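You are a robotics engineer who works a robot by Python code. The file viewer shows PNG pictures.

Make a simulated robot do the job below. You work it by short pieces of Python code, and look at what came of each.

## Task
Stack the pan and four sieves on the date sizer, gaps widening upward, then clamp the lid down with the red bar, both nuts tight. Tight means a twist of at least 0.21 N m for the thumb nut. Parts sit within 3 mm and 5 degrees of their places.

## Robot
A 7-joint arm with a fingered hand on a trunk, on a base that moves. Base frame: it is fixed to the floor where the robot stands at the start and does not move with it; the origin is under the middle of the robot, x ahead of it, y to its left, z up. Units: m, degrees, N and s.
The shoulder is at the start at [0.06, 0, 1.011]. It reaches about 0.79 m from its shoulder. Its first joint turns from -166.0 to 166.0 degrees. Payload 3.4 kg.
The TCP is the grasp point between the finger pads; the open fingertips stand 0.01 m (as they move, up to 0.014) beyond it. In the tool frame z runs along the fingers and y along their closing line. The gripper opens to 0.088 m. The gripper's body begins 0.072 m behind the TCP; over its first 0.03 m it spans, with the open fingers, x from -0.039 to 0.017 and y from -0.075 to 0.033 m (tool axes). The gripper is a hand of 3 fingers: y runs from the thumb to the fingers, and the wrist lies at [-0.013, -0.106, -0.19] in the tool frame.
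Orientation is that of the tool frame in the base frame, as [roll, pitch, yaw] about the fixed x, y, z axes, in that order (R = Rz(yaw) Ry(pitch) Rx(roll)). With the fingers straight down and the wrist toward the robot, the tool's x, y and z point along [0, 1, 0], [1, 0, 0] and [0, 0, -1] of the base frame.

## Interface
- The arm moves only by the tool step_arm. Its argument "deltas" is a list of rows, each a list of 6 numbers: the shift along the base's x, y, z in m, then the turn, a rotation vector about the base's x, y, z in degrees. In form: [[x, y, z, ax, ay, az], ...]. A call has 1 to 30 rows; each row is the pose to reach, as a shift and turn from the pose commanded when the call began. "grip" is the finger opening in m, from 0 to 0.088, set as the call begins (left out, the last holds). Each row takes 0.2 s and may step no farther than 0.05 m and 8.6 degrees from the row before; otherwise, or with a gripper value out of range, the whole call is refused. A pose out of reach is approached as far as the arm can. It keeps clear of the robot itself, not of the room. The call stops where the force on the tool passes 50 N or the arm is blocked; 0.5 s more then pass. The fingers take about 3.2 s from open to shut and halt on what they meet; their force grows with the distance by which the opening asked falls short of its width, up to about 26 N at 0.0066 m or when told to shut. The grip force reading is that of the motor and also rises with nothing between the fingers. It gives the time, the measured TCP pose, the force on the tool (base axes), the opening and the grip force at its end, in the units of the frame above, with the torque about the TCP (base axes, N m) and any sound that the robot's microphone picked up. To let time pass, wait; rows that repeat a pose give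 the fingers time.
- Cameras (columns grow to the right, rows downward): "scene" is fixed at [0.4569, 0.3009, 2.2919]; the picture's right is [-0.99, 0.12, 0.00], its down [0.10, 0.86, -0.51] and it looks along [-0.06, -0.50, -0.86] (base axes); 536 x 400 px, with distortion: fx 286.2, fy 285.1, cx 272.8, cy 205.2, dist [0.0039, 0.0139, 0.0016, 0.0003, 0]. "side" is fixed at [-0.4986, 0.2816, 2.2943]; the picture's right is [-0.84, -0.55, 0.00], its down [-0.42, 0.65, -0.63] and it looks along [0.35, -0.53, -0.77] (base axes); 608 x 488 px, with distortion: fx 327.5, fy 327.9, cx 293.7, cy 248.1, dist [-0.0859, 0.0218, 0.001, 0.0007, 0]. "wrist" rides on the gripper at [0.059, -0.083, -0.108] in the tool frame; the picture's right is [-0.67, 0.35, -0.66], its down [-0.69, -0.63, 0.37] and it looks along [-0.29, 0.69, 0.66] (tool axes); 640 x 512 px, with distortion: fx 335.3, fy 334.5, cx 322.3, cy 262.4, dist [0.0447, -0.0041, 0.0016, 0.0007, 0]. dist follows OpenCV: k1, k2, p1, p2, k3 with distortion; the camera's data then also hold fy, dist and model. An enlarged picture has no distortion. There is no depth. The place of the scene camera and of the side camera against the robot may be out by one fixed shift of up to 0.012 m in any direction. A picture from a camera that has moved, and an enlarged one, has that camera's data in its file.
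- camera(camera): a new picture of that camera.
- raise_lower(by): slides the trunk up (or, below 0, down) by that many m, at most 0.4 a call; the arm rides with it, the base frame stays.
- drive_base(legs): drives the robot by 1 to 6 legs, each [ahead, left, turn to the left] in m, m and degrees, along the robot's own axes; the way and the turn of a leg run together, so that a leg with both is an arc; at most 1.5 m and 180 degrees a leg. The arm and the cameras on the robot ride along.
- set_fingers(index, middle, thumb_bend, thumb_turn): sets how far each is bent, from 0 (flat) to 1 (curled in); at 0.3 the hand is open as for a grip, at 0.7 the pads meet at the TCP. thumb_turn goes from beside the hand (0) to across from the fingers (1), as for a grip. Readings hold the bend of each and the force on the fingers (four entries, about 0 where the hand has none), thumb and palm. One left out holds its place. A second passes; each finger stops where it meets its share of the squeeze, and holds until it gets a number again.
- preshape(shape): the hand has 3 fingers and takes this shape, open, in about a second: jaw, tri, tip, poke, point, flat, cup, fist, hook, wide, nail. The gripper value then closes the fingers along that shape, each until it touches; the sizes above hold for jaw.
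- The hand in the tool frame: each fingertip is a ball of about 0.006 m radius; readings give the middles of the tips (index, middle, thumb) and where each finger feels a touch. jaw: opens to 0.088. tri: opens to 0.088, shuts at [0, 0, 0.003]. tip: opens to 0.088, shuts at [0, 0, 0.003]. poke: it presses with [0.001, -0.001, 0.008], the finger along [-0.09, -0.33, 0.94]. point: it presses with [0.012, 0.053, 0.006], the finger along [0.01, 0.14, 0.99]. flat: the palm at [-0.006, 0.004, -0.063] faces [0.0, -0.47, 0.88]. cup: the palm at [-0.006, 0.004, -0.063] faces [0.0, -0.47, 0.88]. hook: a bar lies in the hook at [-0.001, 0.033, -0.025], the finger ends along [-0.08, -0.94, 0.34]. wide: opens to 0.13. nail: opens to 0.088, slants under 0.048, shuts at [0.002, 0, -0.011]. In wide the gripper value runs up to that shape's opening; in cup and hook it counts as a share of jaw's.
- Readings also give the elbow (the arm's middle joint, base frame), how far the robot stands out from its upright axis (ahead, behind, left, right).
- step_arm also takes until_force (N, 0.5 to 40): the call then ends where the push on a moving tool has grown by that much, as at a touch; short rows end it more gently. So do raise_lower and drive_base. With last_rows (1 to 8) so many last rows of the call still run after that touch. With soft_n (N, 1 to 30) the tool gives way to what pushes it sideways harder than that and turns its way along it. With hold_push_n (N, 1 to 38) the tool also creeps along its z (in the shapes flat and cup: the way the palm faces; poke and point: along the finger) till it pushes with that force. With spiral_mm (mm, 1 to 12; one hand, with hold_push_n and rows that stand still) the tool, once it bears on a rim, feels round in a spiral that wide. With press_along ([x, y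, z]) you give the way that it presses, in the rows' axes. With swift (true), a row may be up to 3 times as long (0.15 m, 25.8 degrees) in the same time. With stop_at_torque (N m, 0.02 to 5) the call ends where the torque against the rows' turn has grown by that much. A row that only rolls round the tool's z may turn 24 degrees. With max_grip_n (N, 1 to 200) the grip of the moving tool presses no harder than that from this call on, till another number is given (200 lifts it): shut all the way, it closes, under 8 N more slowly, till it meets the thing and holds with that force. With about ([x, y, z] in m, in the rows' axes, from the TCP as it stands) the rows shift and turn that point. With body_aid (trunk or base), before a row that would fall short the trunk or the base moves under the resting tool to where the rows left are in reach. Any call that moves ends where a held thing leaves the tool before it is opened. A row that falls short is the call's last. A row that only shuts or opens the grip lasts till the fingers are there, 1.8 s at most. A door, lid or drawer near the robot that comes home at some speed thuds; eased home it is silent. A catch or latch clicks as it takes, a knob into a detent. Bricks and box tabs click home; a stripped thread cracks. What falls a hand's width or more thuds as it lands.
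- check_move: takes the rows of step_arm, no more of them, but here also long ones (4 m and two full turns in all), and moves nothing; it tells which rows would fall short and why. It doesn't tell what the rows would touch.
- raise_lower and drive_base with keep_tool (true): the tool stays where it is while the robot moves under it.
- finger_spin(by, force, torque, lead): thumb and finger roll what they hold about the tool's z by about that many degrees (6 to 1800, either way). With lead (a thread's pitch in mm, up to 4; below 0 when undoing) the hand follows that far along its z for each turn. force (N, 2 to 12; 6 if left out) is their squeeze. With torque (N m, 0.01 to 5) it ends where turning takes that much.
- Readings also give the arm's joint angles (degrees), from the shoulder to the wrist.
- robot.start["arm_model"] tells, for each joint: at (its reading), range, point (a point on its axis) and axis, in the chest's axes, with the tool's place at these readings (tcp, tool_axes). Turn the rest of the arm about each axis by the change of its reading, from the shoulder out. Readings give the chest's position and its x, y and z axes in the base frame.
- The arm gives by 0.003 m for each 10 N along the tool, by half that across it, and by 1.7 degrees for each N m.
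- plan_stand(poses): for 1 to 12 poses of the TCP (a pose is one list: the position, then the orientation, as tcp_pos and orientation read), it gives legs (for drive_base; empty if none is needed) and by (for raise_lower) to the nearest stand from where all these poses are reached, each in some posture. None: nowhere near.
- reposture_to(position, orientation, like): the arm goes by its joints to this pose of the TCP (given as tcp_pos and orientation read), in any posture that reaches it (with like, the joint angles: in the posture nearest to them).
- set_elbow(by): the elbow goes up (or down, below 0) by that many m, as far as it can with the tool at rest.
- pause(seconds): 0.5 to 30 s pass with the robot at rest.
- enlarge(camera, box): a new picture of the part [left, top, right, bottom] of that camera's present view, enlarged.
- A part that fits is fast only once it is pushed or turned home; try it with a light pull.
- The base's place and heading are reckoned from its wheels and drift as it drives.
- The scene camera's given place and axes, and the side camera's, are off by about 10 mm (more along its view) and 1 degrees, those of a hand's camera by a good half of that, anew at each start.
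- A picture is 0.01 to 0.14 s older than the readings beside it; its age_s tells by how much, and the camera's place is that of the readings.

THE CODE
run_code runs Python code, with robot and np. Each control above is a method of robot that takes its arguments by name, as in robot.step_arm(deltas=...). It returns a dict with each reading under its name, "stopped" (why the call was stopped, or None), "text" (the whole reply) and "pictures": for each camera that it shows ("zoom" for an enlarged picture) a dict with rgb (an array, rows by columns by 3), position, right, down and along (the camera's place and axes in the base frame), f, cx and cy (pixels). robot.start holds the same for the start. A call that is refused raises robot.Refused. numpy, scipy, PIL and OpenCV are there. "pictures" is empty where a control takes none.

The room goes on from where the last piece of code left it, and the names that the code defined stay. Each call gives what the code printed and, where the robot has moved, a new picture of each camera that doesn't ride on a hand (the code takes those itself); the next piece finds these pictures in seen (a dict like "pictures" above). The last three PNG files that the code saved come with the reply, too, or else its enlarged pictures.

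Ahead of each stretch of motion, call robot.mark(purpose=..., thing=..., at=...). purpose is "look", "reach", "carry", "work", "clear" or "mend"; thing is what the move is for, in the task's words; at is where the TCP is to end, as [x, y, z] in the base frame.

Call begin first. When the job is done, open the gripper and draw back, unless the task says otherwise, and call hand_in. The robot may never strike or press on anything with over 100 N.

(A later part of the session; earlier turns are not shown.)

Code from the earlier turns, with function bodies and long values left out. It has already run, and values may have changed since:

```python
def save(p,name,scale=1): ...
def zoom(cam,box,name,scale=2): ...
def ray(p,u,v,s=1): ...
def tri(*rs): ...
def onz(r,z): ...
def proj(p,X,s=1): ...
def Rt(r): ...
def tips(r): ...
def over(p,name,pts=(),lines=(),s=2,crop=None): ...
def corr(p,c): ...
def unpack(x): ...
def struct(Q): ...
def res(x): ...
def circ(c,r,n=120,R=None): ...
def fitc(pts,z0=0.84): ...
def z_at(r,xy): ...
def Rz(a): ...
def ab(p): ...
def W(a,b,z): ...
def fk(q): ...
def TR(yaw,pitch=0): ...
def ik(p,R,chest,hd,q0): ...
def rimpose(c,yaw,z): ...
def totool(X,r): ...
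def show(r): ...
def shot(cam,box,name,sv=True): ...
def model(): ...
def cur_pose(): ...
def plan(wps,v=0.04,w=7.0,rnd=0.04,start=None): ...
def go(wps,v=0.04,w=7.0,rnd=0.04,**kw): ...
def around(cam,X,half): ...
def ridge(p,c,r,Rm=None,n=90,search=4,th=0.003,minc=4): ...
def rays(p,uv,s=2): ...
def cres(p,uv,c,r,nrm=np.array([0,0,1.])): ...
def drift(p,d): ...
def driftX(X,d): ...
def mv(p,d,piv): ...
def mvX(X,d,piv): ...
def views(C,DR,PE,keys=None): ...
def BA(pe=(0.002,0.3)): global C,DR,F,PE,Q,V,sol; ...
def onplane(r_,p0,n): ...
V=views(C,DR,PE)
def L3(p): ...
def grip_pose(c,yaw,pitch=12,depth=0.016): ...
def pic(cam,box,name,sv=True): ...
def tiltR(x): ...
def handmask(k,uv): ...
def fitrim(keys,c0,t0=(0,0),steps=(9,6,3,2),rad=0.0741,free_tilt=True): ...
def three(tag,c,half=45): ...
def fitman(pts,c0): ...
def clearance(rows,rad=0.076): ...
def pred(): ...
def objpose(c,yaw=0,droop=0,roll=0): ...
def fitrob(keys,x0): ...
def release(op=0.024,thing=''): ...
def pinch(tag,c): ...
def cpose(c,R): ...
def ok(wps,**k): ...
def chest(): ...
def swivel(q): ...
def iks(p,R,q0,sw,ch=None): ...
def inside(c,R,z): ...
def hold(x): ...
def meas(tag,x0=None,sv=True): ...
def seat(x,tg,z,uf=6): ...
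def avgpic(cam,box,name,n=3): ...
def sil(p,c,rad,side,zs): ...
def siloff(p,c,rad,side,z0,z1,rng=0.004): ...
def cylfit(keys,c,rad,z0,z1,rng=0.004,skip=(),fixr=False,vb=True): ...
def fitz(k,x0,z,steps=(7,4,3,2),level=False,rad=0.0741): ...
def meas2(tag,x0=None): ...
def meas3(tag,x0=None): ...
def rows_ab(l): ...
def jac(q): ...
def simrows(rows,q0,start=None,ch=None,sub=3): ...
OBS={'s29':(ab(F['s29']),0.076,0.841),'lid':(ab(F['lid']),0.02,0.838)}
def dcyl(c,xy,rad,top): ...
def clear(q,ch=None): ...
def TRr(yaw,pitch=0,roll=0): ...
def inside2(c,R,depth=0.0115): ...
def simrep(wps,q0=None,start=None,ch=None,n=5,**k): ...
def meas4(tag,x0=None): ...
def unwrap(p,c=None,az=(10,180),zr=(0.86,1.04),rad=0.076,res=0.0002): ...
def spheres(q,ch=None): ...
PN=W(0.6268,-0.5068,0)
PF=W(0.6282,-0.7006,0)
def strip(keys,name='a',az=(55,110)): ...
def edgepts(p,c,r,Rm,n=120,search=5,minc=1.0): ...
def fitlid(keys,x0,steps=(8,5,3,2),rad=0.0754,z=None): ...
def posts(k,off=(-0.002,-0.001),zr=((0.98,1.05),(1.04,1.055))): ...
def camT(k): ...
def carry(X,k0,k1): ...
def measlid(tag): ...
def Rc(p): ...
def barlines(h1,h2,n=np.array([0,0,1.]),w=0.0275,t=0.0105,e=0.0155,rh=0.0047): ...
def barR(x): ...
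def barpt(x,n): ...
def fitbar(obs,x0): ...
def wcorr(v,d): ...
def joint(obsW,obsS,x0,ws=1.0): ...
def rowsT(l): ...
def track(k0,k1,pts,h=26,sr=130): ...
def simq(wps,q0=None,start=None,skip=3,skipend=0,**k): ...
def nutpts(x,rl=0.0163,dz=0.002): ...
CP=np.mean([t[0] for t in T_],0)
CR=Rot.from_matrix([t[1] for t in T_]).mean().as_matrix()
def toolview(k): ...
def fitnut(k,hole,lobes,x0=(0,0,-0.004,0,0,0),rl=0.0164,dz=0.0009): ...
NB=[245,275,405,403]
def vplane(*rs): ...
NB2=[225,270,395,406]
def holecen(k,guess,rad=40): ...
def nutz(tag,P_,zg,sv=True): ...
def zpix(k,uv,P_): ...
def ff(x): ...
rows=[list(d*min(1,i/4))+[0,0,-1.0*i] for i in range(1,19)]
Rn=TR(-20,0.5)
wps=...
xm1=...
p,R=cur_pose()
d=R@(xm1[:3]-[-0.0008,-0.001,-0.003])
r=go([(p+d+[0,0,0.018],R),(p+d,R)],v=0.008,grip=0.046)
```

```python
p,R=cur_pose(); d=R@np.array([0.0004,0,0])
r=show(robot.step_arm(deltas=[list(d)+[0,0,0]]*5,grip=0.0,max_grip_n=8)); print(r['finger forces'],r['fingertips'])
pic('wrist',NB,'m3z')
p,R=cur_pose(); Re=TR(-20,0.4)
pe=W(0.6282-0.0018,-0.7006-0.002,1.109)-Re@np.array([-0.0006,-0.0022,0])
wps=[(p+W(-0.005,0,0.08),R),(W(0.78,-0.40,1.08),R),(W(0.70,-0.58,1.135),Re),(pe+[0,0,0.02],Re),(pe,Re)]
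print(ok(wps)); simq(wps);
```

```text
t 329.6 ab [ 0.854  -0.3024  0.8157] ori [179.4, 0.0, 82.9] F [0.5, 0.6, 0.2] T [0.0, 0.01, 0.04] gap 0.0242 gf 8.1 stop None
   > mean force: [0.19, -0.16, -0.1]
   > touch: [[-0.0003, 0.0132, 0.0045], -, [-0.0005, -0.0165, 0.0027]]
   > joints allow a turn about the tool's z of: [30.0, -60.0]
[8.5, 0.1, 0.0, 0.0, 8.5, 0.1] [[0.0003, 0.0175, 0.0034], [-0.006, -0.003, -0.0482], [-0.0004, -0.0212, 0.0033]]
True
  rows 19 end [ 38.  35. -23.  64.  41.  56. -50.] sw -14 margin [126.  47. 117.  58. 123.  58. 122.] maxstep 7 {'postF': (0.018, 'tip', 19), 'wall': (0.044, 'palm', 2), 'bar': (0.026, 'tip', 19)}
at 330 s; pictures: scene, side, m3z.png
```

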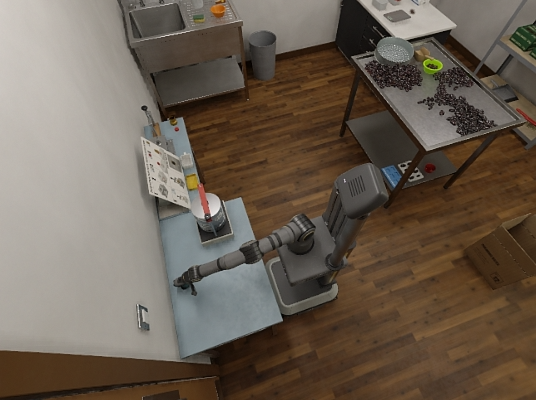

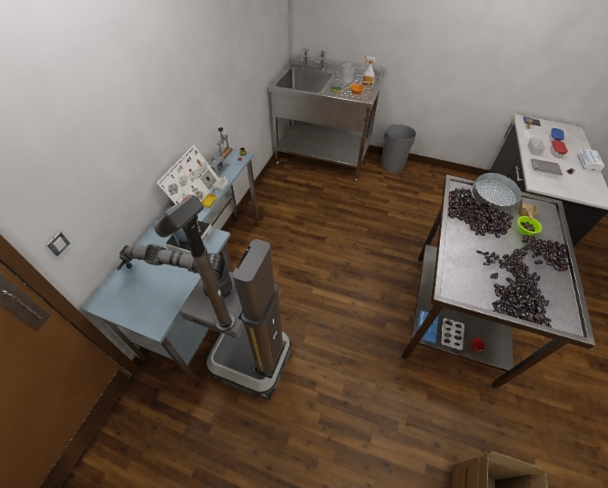

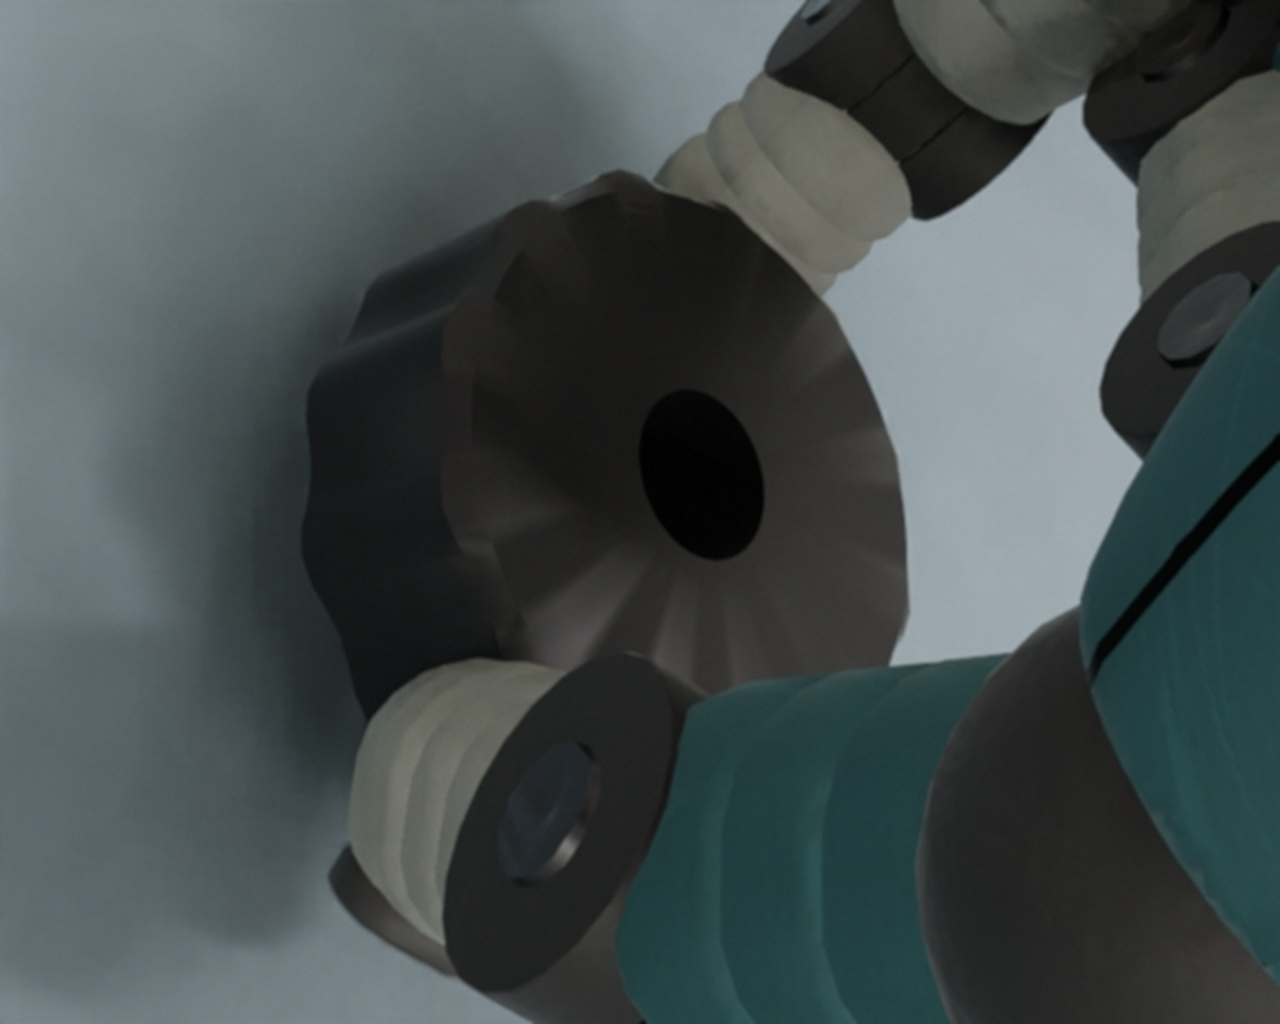

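```python
p,R=cur_pose(); Re=TR(-6,0.4)
pe=W(0.6282-0.0018,-0.7006-0.002,1.109)-Re@np.array([-0.0009,-0.0022,0])
wps=[(p+W(-0.005,0,0.08),R),(W(0.78,-0.40,1.08),R),(W(0.70,-0.58,1.135),Re),(pe+[0,0,0.018],Re),(pe,Re)]
simq(wps)
robot.mark(purpose='carry',thing='thumb nut',at=L3(pe-[0,0,0.017]))
r=go(wps,v=0.032); print(r['finger forces'],r['joint angles'])
pic('wrist',None,'m4w'); pic('wrist',NB,'m4z'); pic('scene',around('scene',PF+[0,0,1.09],20),'m4c');
```

```text
rows 19 end [ 45.  40. -19.  56.  45.  65. -62.] sw -13 margin [119.  47. 117.  51. 119.  48. 110.] maxstep 10 {'postF': (0.017, 'tip', 19), 'wall': (0.044, 'palm', 2), 'bar': (0.026, 'tip', 19)}
t 334.8 ab [ 0.6266 -0.704   1.1113] ori [179.8, -0.3, 96.3] F [-0.2, 0.3, -0.1] T [0.02, 0.02, -0.01] gap 0.0232 gf 7.5 stop None
   > touch: [[-0.0003, 0.014, 0.0037], -, [-0.0005, -0.0169, 0.0033]]
   > joints allow a turn about the tool's z of: [110.0, -20.0]
[8.0, 0.0, 0.0, 0.1, 8.0, 0.0] [44.7, 40.6, -18.8, 54.7, 44.5, 66.0, -61.6]
at 335 s; pictures: scene, side, m4w.png, m4z.png, m4c.png
```

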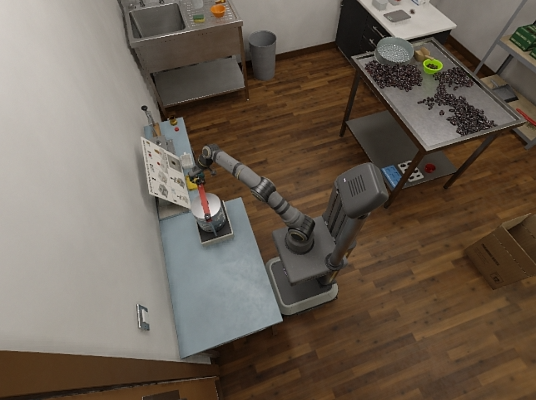

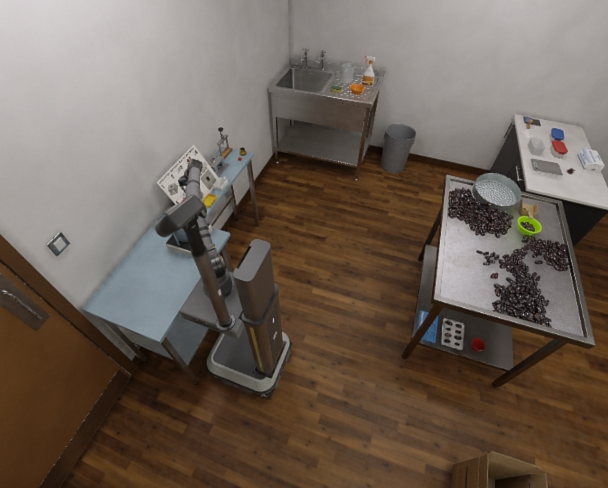

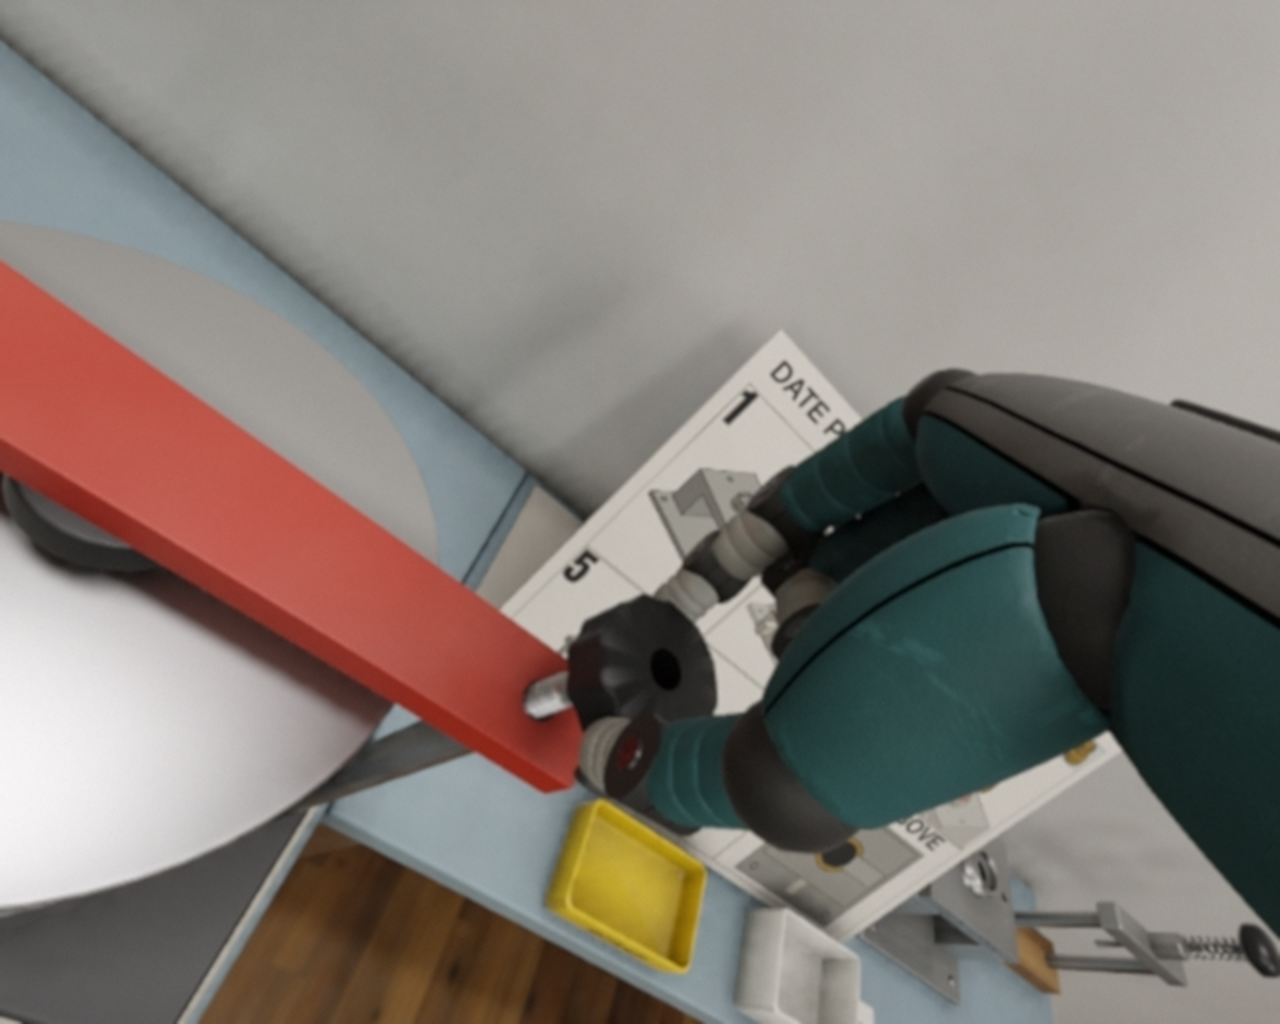

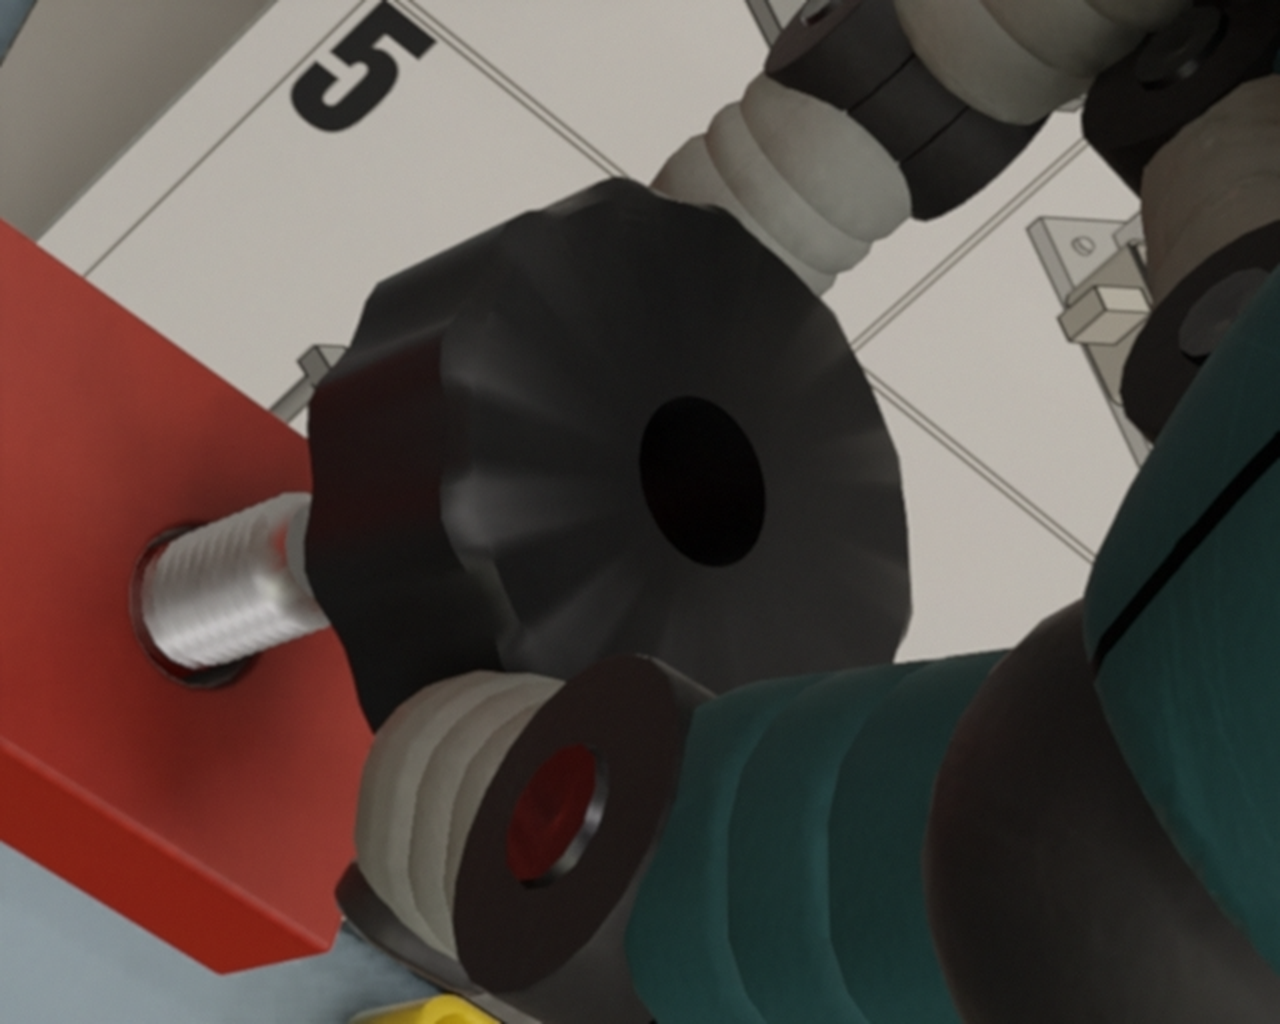

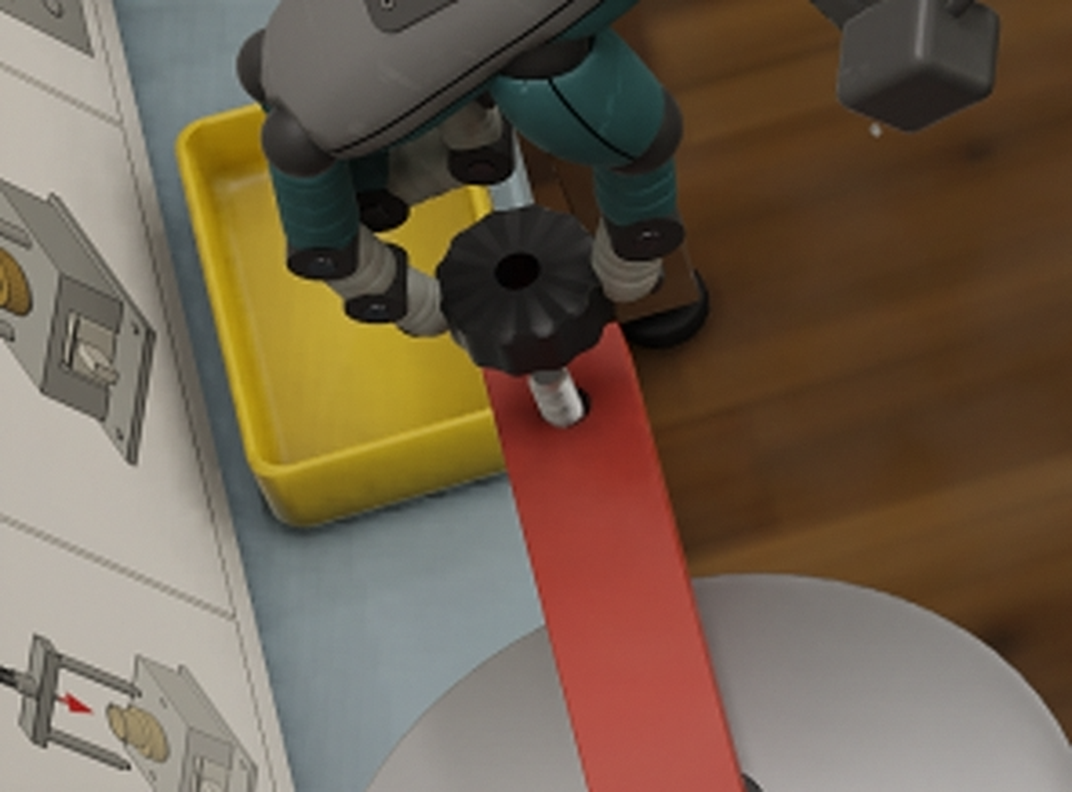

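```python
N,zN=vplane(ray(V['m4z'],702.5,481,2),ray(V['m4c'],517,270.5,2)); St,zS=vplane(ray(V['m4z'],197,602,2),ray(V['m4c'],563,410,2)); St2,zS2=vplane(ray(V['m4z'],298,563,2),ray(V['m4c'],550,382,2))
print(ab(N),zN,ab(St),zS,ab(St2),zS2,'off',ab(N-St)*1000,ab(N-St2)*1000, proj(V['m4c'],np.array([PF+[0,0,1.071],PF+[0,0,1.08]]),2))
xm4=fitnut('m4z',(702.5,481),{0:(619,176),1:(724,209),2:(833,314),3:(899,460),4:(912,614),9:(442,500),10:(446,325),11:(518,215)})
nw=camT('m4z')[0]+camT('m4z')[1]@CR.T@(xm4[:3]-CP); sw=onz(ray(V['m4z'],197,602,2),1.0709); print('wrist only',ab(nw),ab(sw),ab(nw-sw)*1000)
```

```text
[ 0.6267 -0.7075  0.    ] [1.1132, 1.1084] [ 0.6286 -0.7047  0.    ] [1.0686, 1.0645] [ 0.6289 -0.7049  0.    ] [1.0792, 1.0744] off [-1.9703 -2.7619  0.    ] [-2.1913 -2.6099  0.    ] [[561.6657 407.7745]
 [550.893  382.3748]]
nut top in tool [-0.0016 -0.0023 -0.0028] tilt xy [ 2.1 -0.2] phase 47.1 rms 3.9
wrist only [ 0.6251 -0.7056  1.1157] [ 0.6275 -0.7037  1.0709] [-2.3287 -1.9252 44.782 ]
at 335 s; pictures: none, as the robot has not moved
```

```python
da,db=0.0021,0.0025
rows=[(da*0.7,db*0.7,-0.003),(da,db,-0.006),(da,db,-0.009),(da,db,-0.012)]+[(da,db,-0.012-0.001*i) for i in range(1,12)]
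r=show(robot.step_arm(deltas=rows_ab(rows),until_force=2.0)); print(r['finger forces'])
pic('wrist',NB2,'m5z'); nutz('m5',PF,1.095);
```

```text
t 337.9 ab [ 0.6303 -0.7012  1.0931] ori [179.9, -0.3, 96.3] F [-0.5, -2.4, -0.5] T [-0.03, -0.02, 0.01] gap 0.0238 gf 8.0 stop stopped in row 13: the force on the tool changed by as much as was asked; the commanded pose now lies on the row's line, as far along as the tool got
   > touch: [[0.0004, 0.0142, 0.0024], -, [-0.0006, -0.0174, 0.0033]]
   > joints allow a turn about the tool's z of: [110.0, -20.0]
   > stopped in row 13: the force on the tool changed by as much as was asked; the commanded pose now lies on the row's line, as far along as the tool got
[7.8, 0.0, 0.1, 0.1, 8.4, 0.0]
hole px [532.7 340.9] nut top z 1.0946 side off mm 0.1
at 338 s; pictures: scene, side, m5z.png, m5c.png
```

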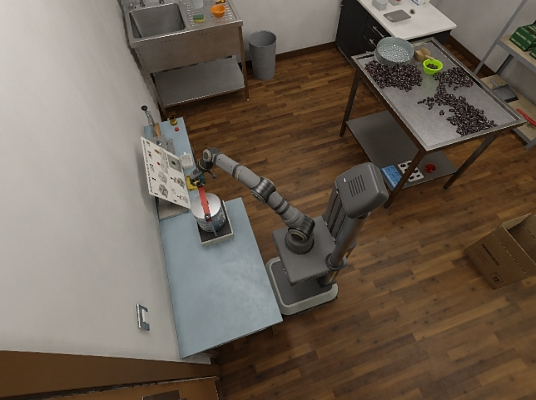

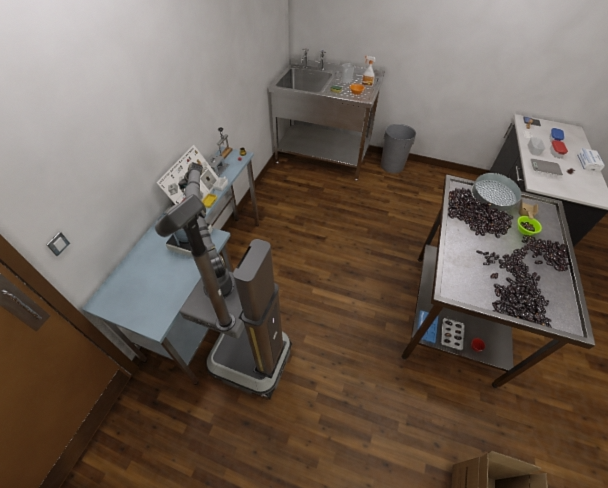

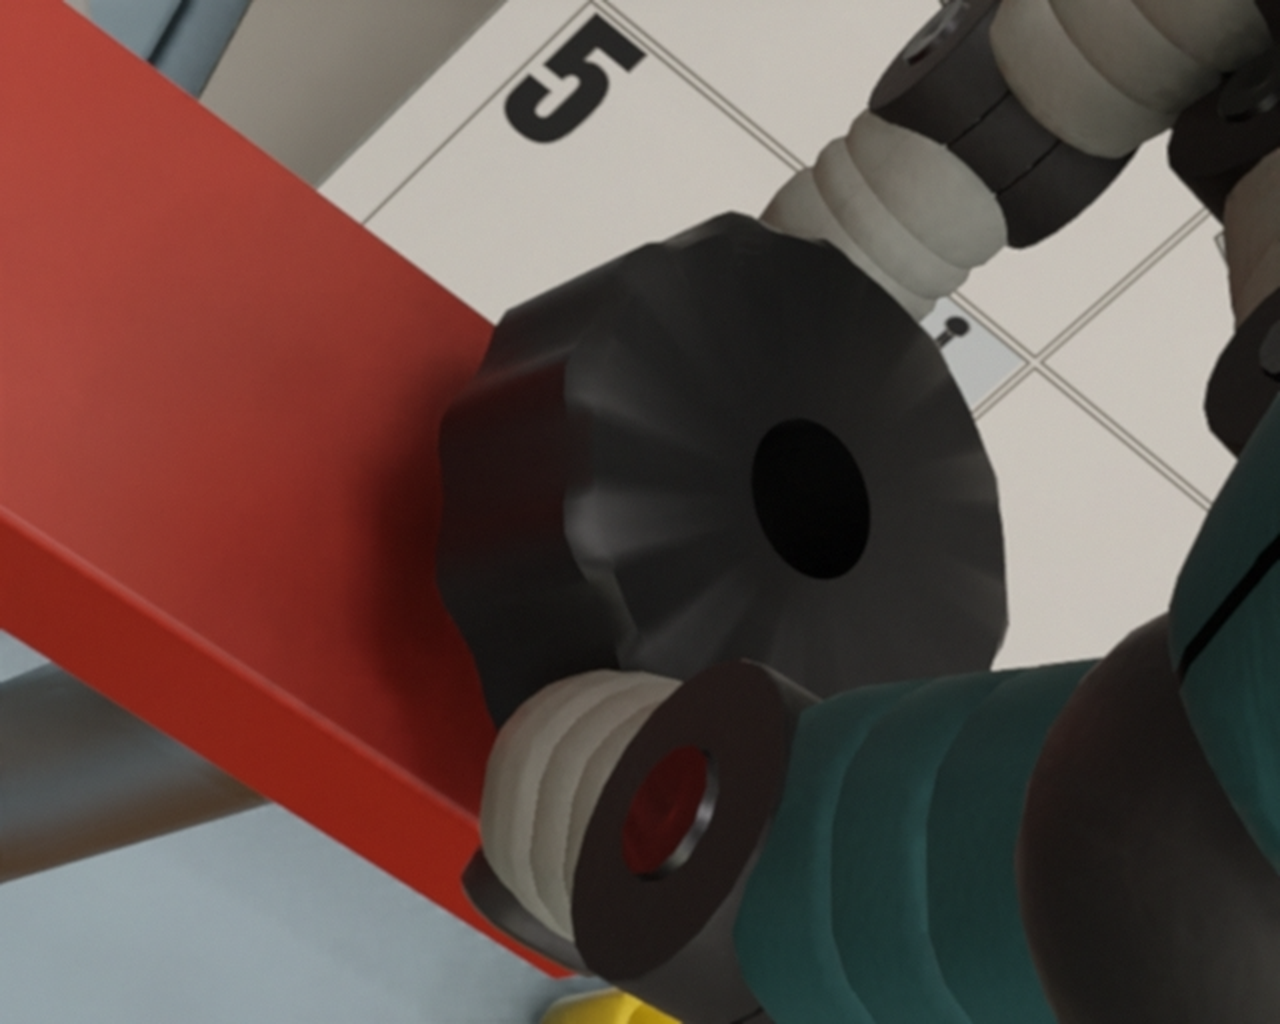

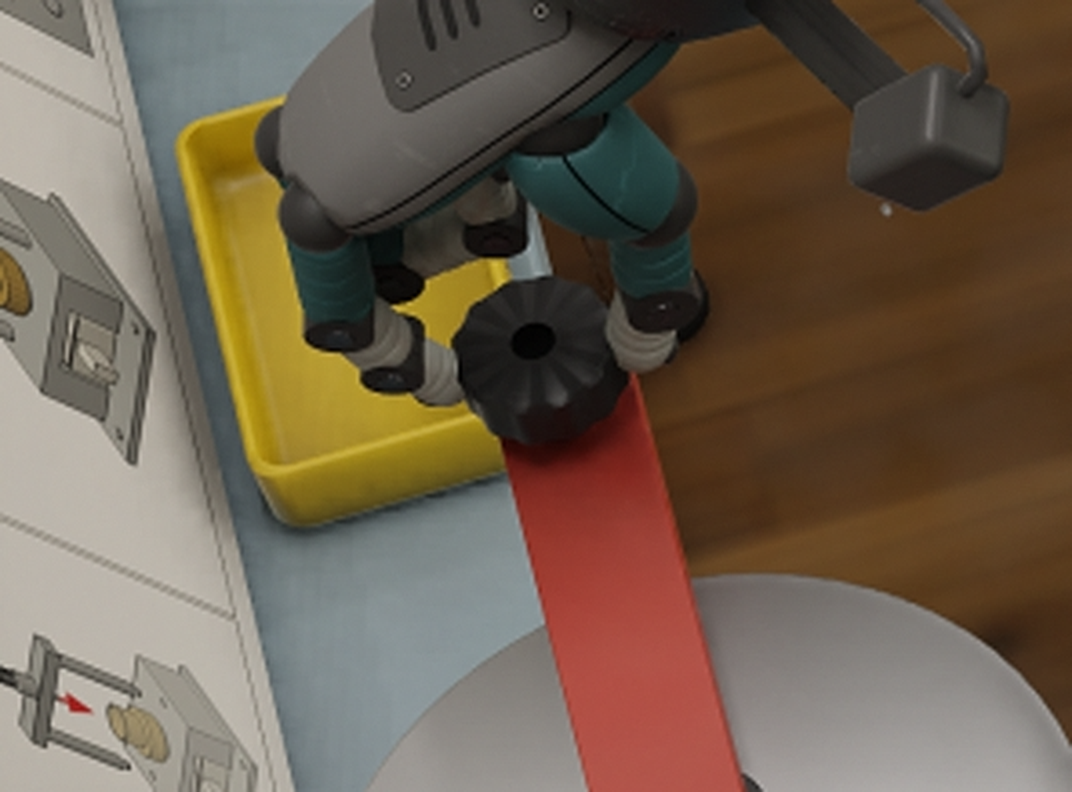

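```python
p,R=cur_pose(); robot.mark(purpose='work',thing='thumb nut',at=L3(p-[0,0,0.0055]))
r=show(robot.finger_spin(by=1300,force=6,torque=0.09,lead=1.6)); print(r['finger forces'],r['fingertips'])
nutz('m6',PF,1.09); pic('wrist',NB2,'m6z');
```

```text
t 397.2 ab [ 0.6291 -0.6992  1.0874] ori [179.9, -0.3, 96.3] F [0.1, -0.4, -0.3] T [0.0, -0.02, -0.02] gap 0.0315 gf 0.1 stop None
   > fingers rolled: 1031.0
   > strokes: 30
[0.0, 0.0, 0.0, 0.0, 0.0, 0.1] [[-0.0002, 0.0213, 0.0037], [-0.0074, -0.0025, -0.0429], [-0.0008, -0.0254, 0.0034]]
hole px [537.  351.6] nut top z 1.0909 side off mm 0.2
at 397 s; pictures: scene, side, m6c.png, m6z.png
```

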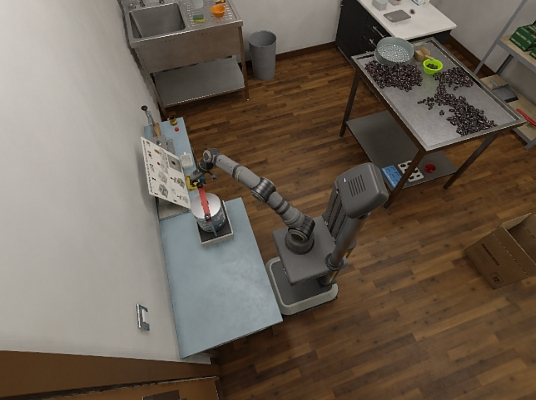

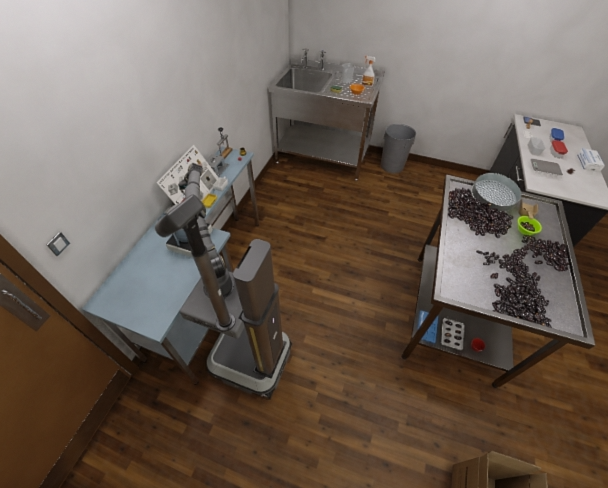

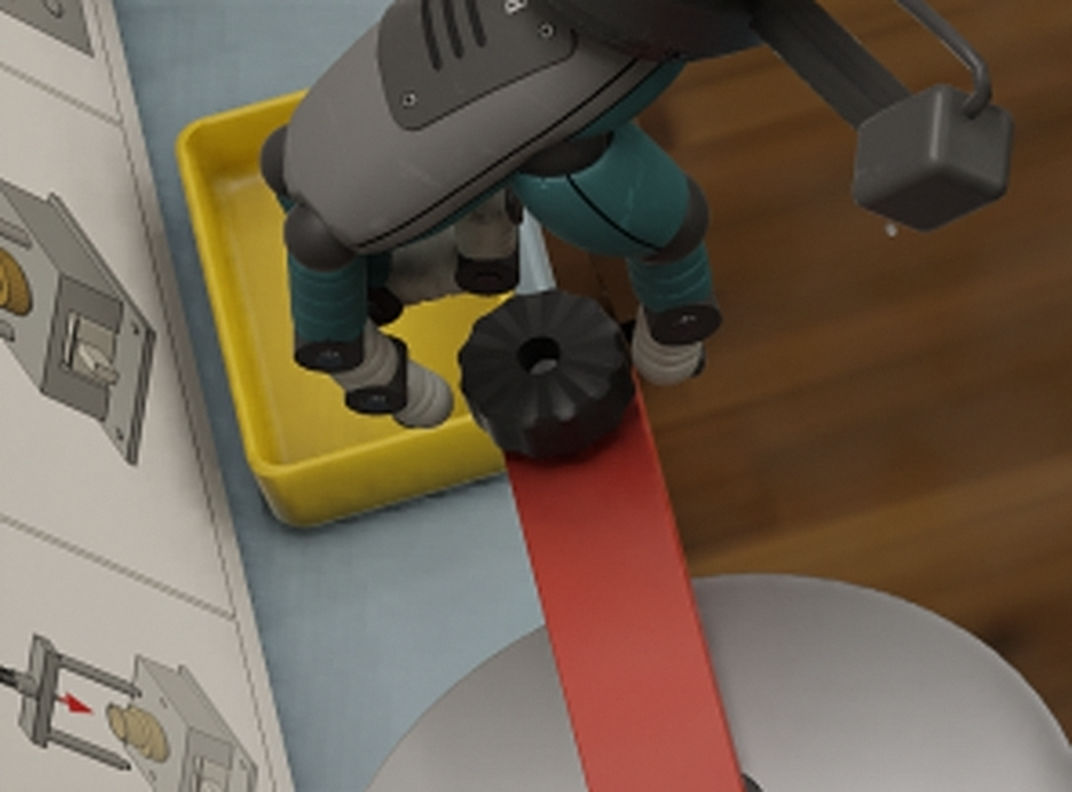

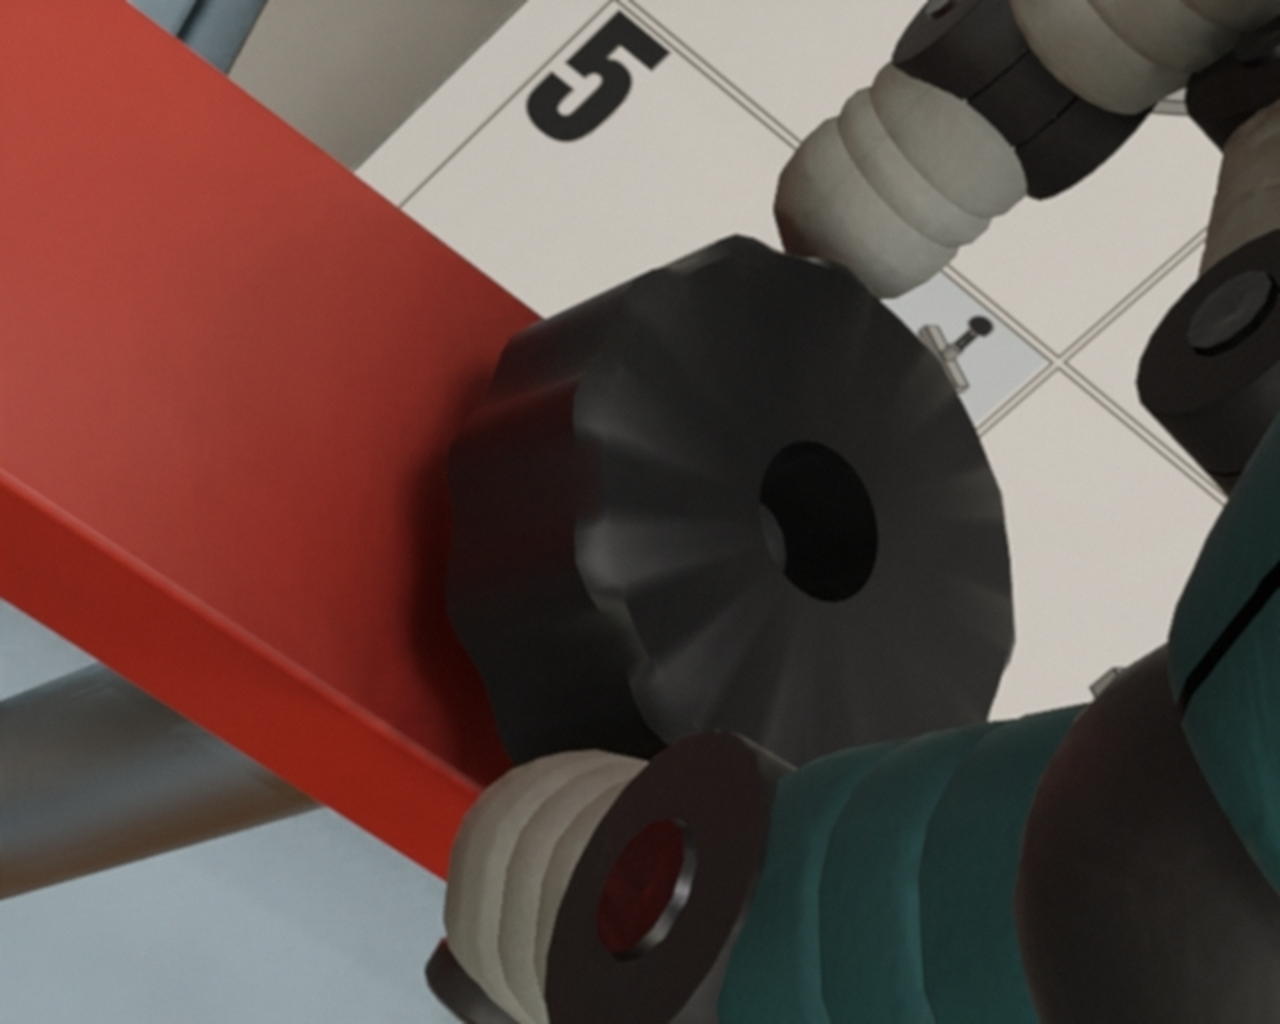

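```python
print(zpix('m6c',(538.5,355),PF))
r=show(robot.finger_spin(by=200,force=6,torque=0.09,lead=1.25)); print(r['finger forces'],r['fingertips'])
nutz('m7',PF,1.09); pic('wrist',NB2,'m7z');
```

```text
1.0897
t 406.1 ab [ 0.6292 -0.6997  1.0871] ori [179.9, -0.3, 96.3] F [-1.0, 0.2, -0.4] T [0.02, -0.03, 0.02] gap 0.0331 gf 0.1 stop the twist at the wrist rose to the torque asked for
   > mean force: [-0.15, 0.37, 0.21]
   > fingers rolled: 95.0
   > strokes: 3
[0.0, 0.0, 0.1, 0.0, 0.0, 0.0] [[0.0004, 0.0231, 0.0038], [-0.0064, -0.0024, -0.0419], [-0.0007, -0.0258, 0.0017]]
hole px [537.1 352.2] nut top z 1.0907 side off mm 0.2
at 406 s; pictures: scene, side, m7c.png, m7z.png
```

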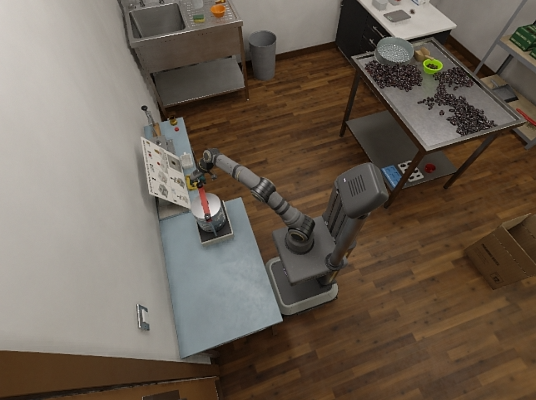

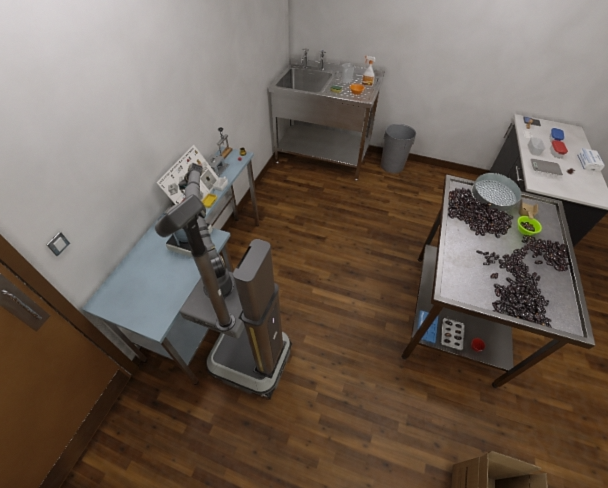

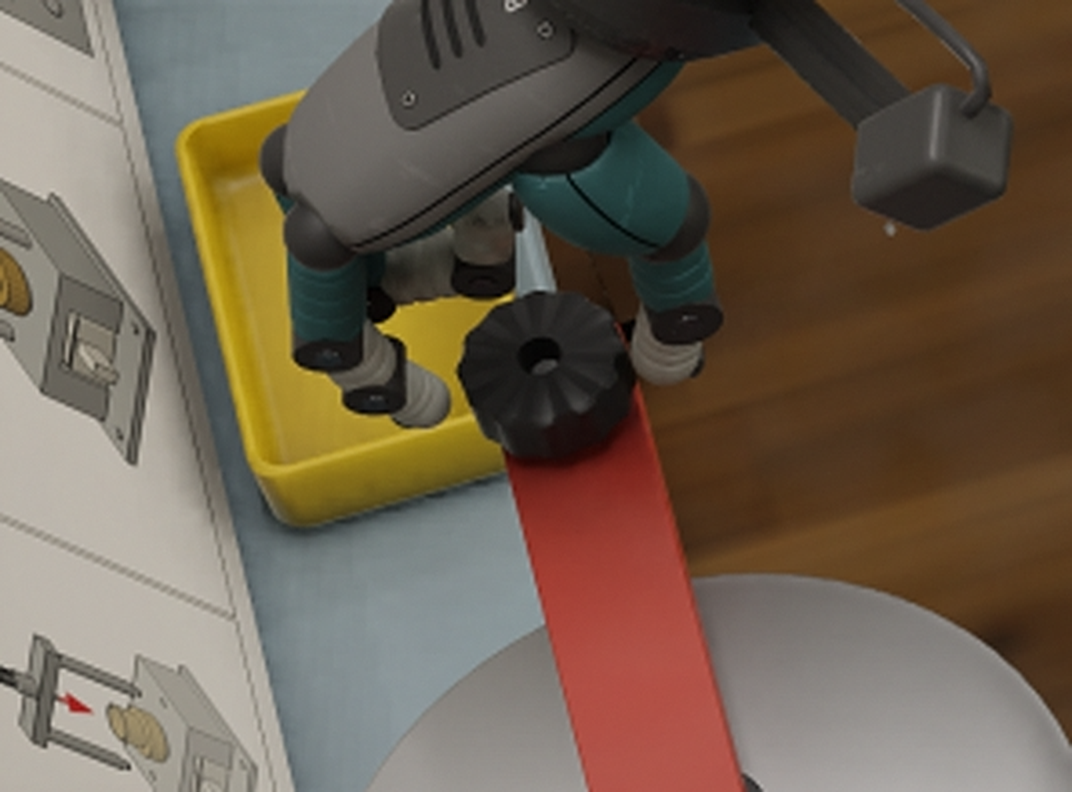

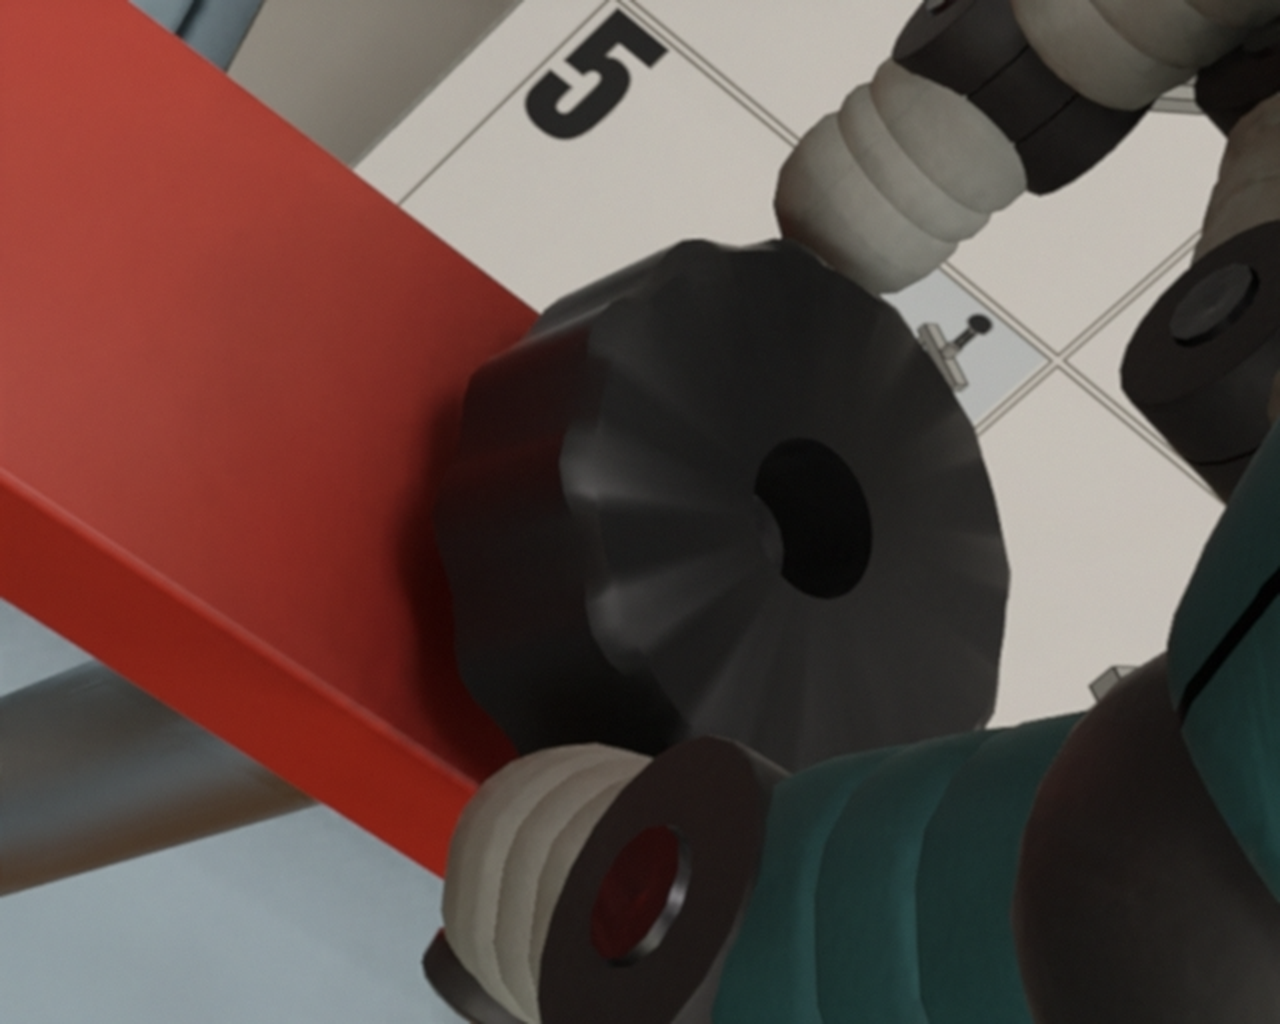

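```python
xm7=fitnut('m7z',(812,518),{0:(790,241),1:(895,307),2:(975,428),3:(1010,573),4:(992,718),8:(592,622),9:(560,460),10:(592,322),11:(685,241)})
p,R=cur_pose(); d=R@(xm7[:3]-[-0.0010,-0.0012,-0.003]); print(ab(d)); assert np.linalg.norm(d)<0.0045
robot.mark(purpose='reach',thing='thumb nut',at=L3(p+d))
up=np.array([0,0,0.016])
r=show(robot.step_arm(deltas=[list(up*0.5)+[0,0,0],list(up+d*0.5)+[0,0,0],list(up+d)+[0,0,0]],grip=0.05))
r=show(robot.preshape(shape='tri'))
r=show(robot.step_arm(deltas=[list(-up*t)+[0,0,0] for t in(0.2,0.45,0.7,0.9,1,1,1,1,1,1,1,1)],grip=0.0,max_grip_n=22)); print(r['finger forces'],r['fingertips'])
pic('wrist',NB2,'m8z'); pic('scene',around('scene',PF+[0,0,1.09],20),'m8c');
```

```text
nut top in tool [-0.0033 -0.0027 -0.0013] tilt xy [ 0.7 -0.8] phase 62.5 rms 2.7
[-0.0018 -0.0021 -0.0017]
t 407.1 ab [ 0.6276 -0.7028  1.104 ] ori [179.9, -0.3, 96.3] F [-0.1, -0.1, 0.3] T [-0.02, 0.01, 0.0] gap 0.0492 gf 0.0 stop None
   > joints allow a turn about the tool's z of: [110.0, -20.0]
t 408.0 ab [ 0.6276 -0.7029  1.1039] ori [179.9, -0.3, 96.3] F [0.7, -0.8, 0.2] T [0.03, -0.01, -0.01] gap 0.078 gf 0.0 stop None
t 411.1 ab [ 0.629  -0.7013  1.0861] ori [179.9, -0.3, 96.2] F [0.0, 0.7, 0.4] T [0.0, -0.01, -0.01] gap 0.0247 gf 15.3 stop None
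   > mean force: [0.45, 0.17, 0.14]
   > touch: [[0.0064, 0.0141, 0.0028], [-0.0072, 0.015, 0.0029], [-0.0003, -0.0161, 0.003]]
   > joints allow a turn about the tool's z of: [110.0, -20.0]
[7.5, 8.3, 0.1, 0.0, 15.8, 0.0] [[0.0083, 0.0169, 0.003], [-0.008, 0.018, 0.0026], [-0.0007, -0.0194, 0.002]]
at 411 s; pictures: scene, side, m8z.png, m8c.png
```

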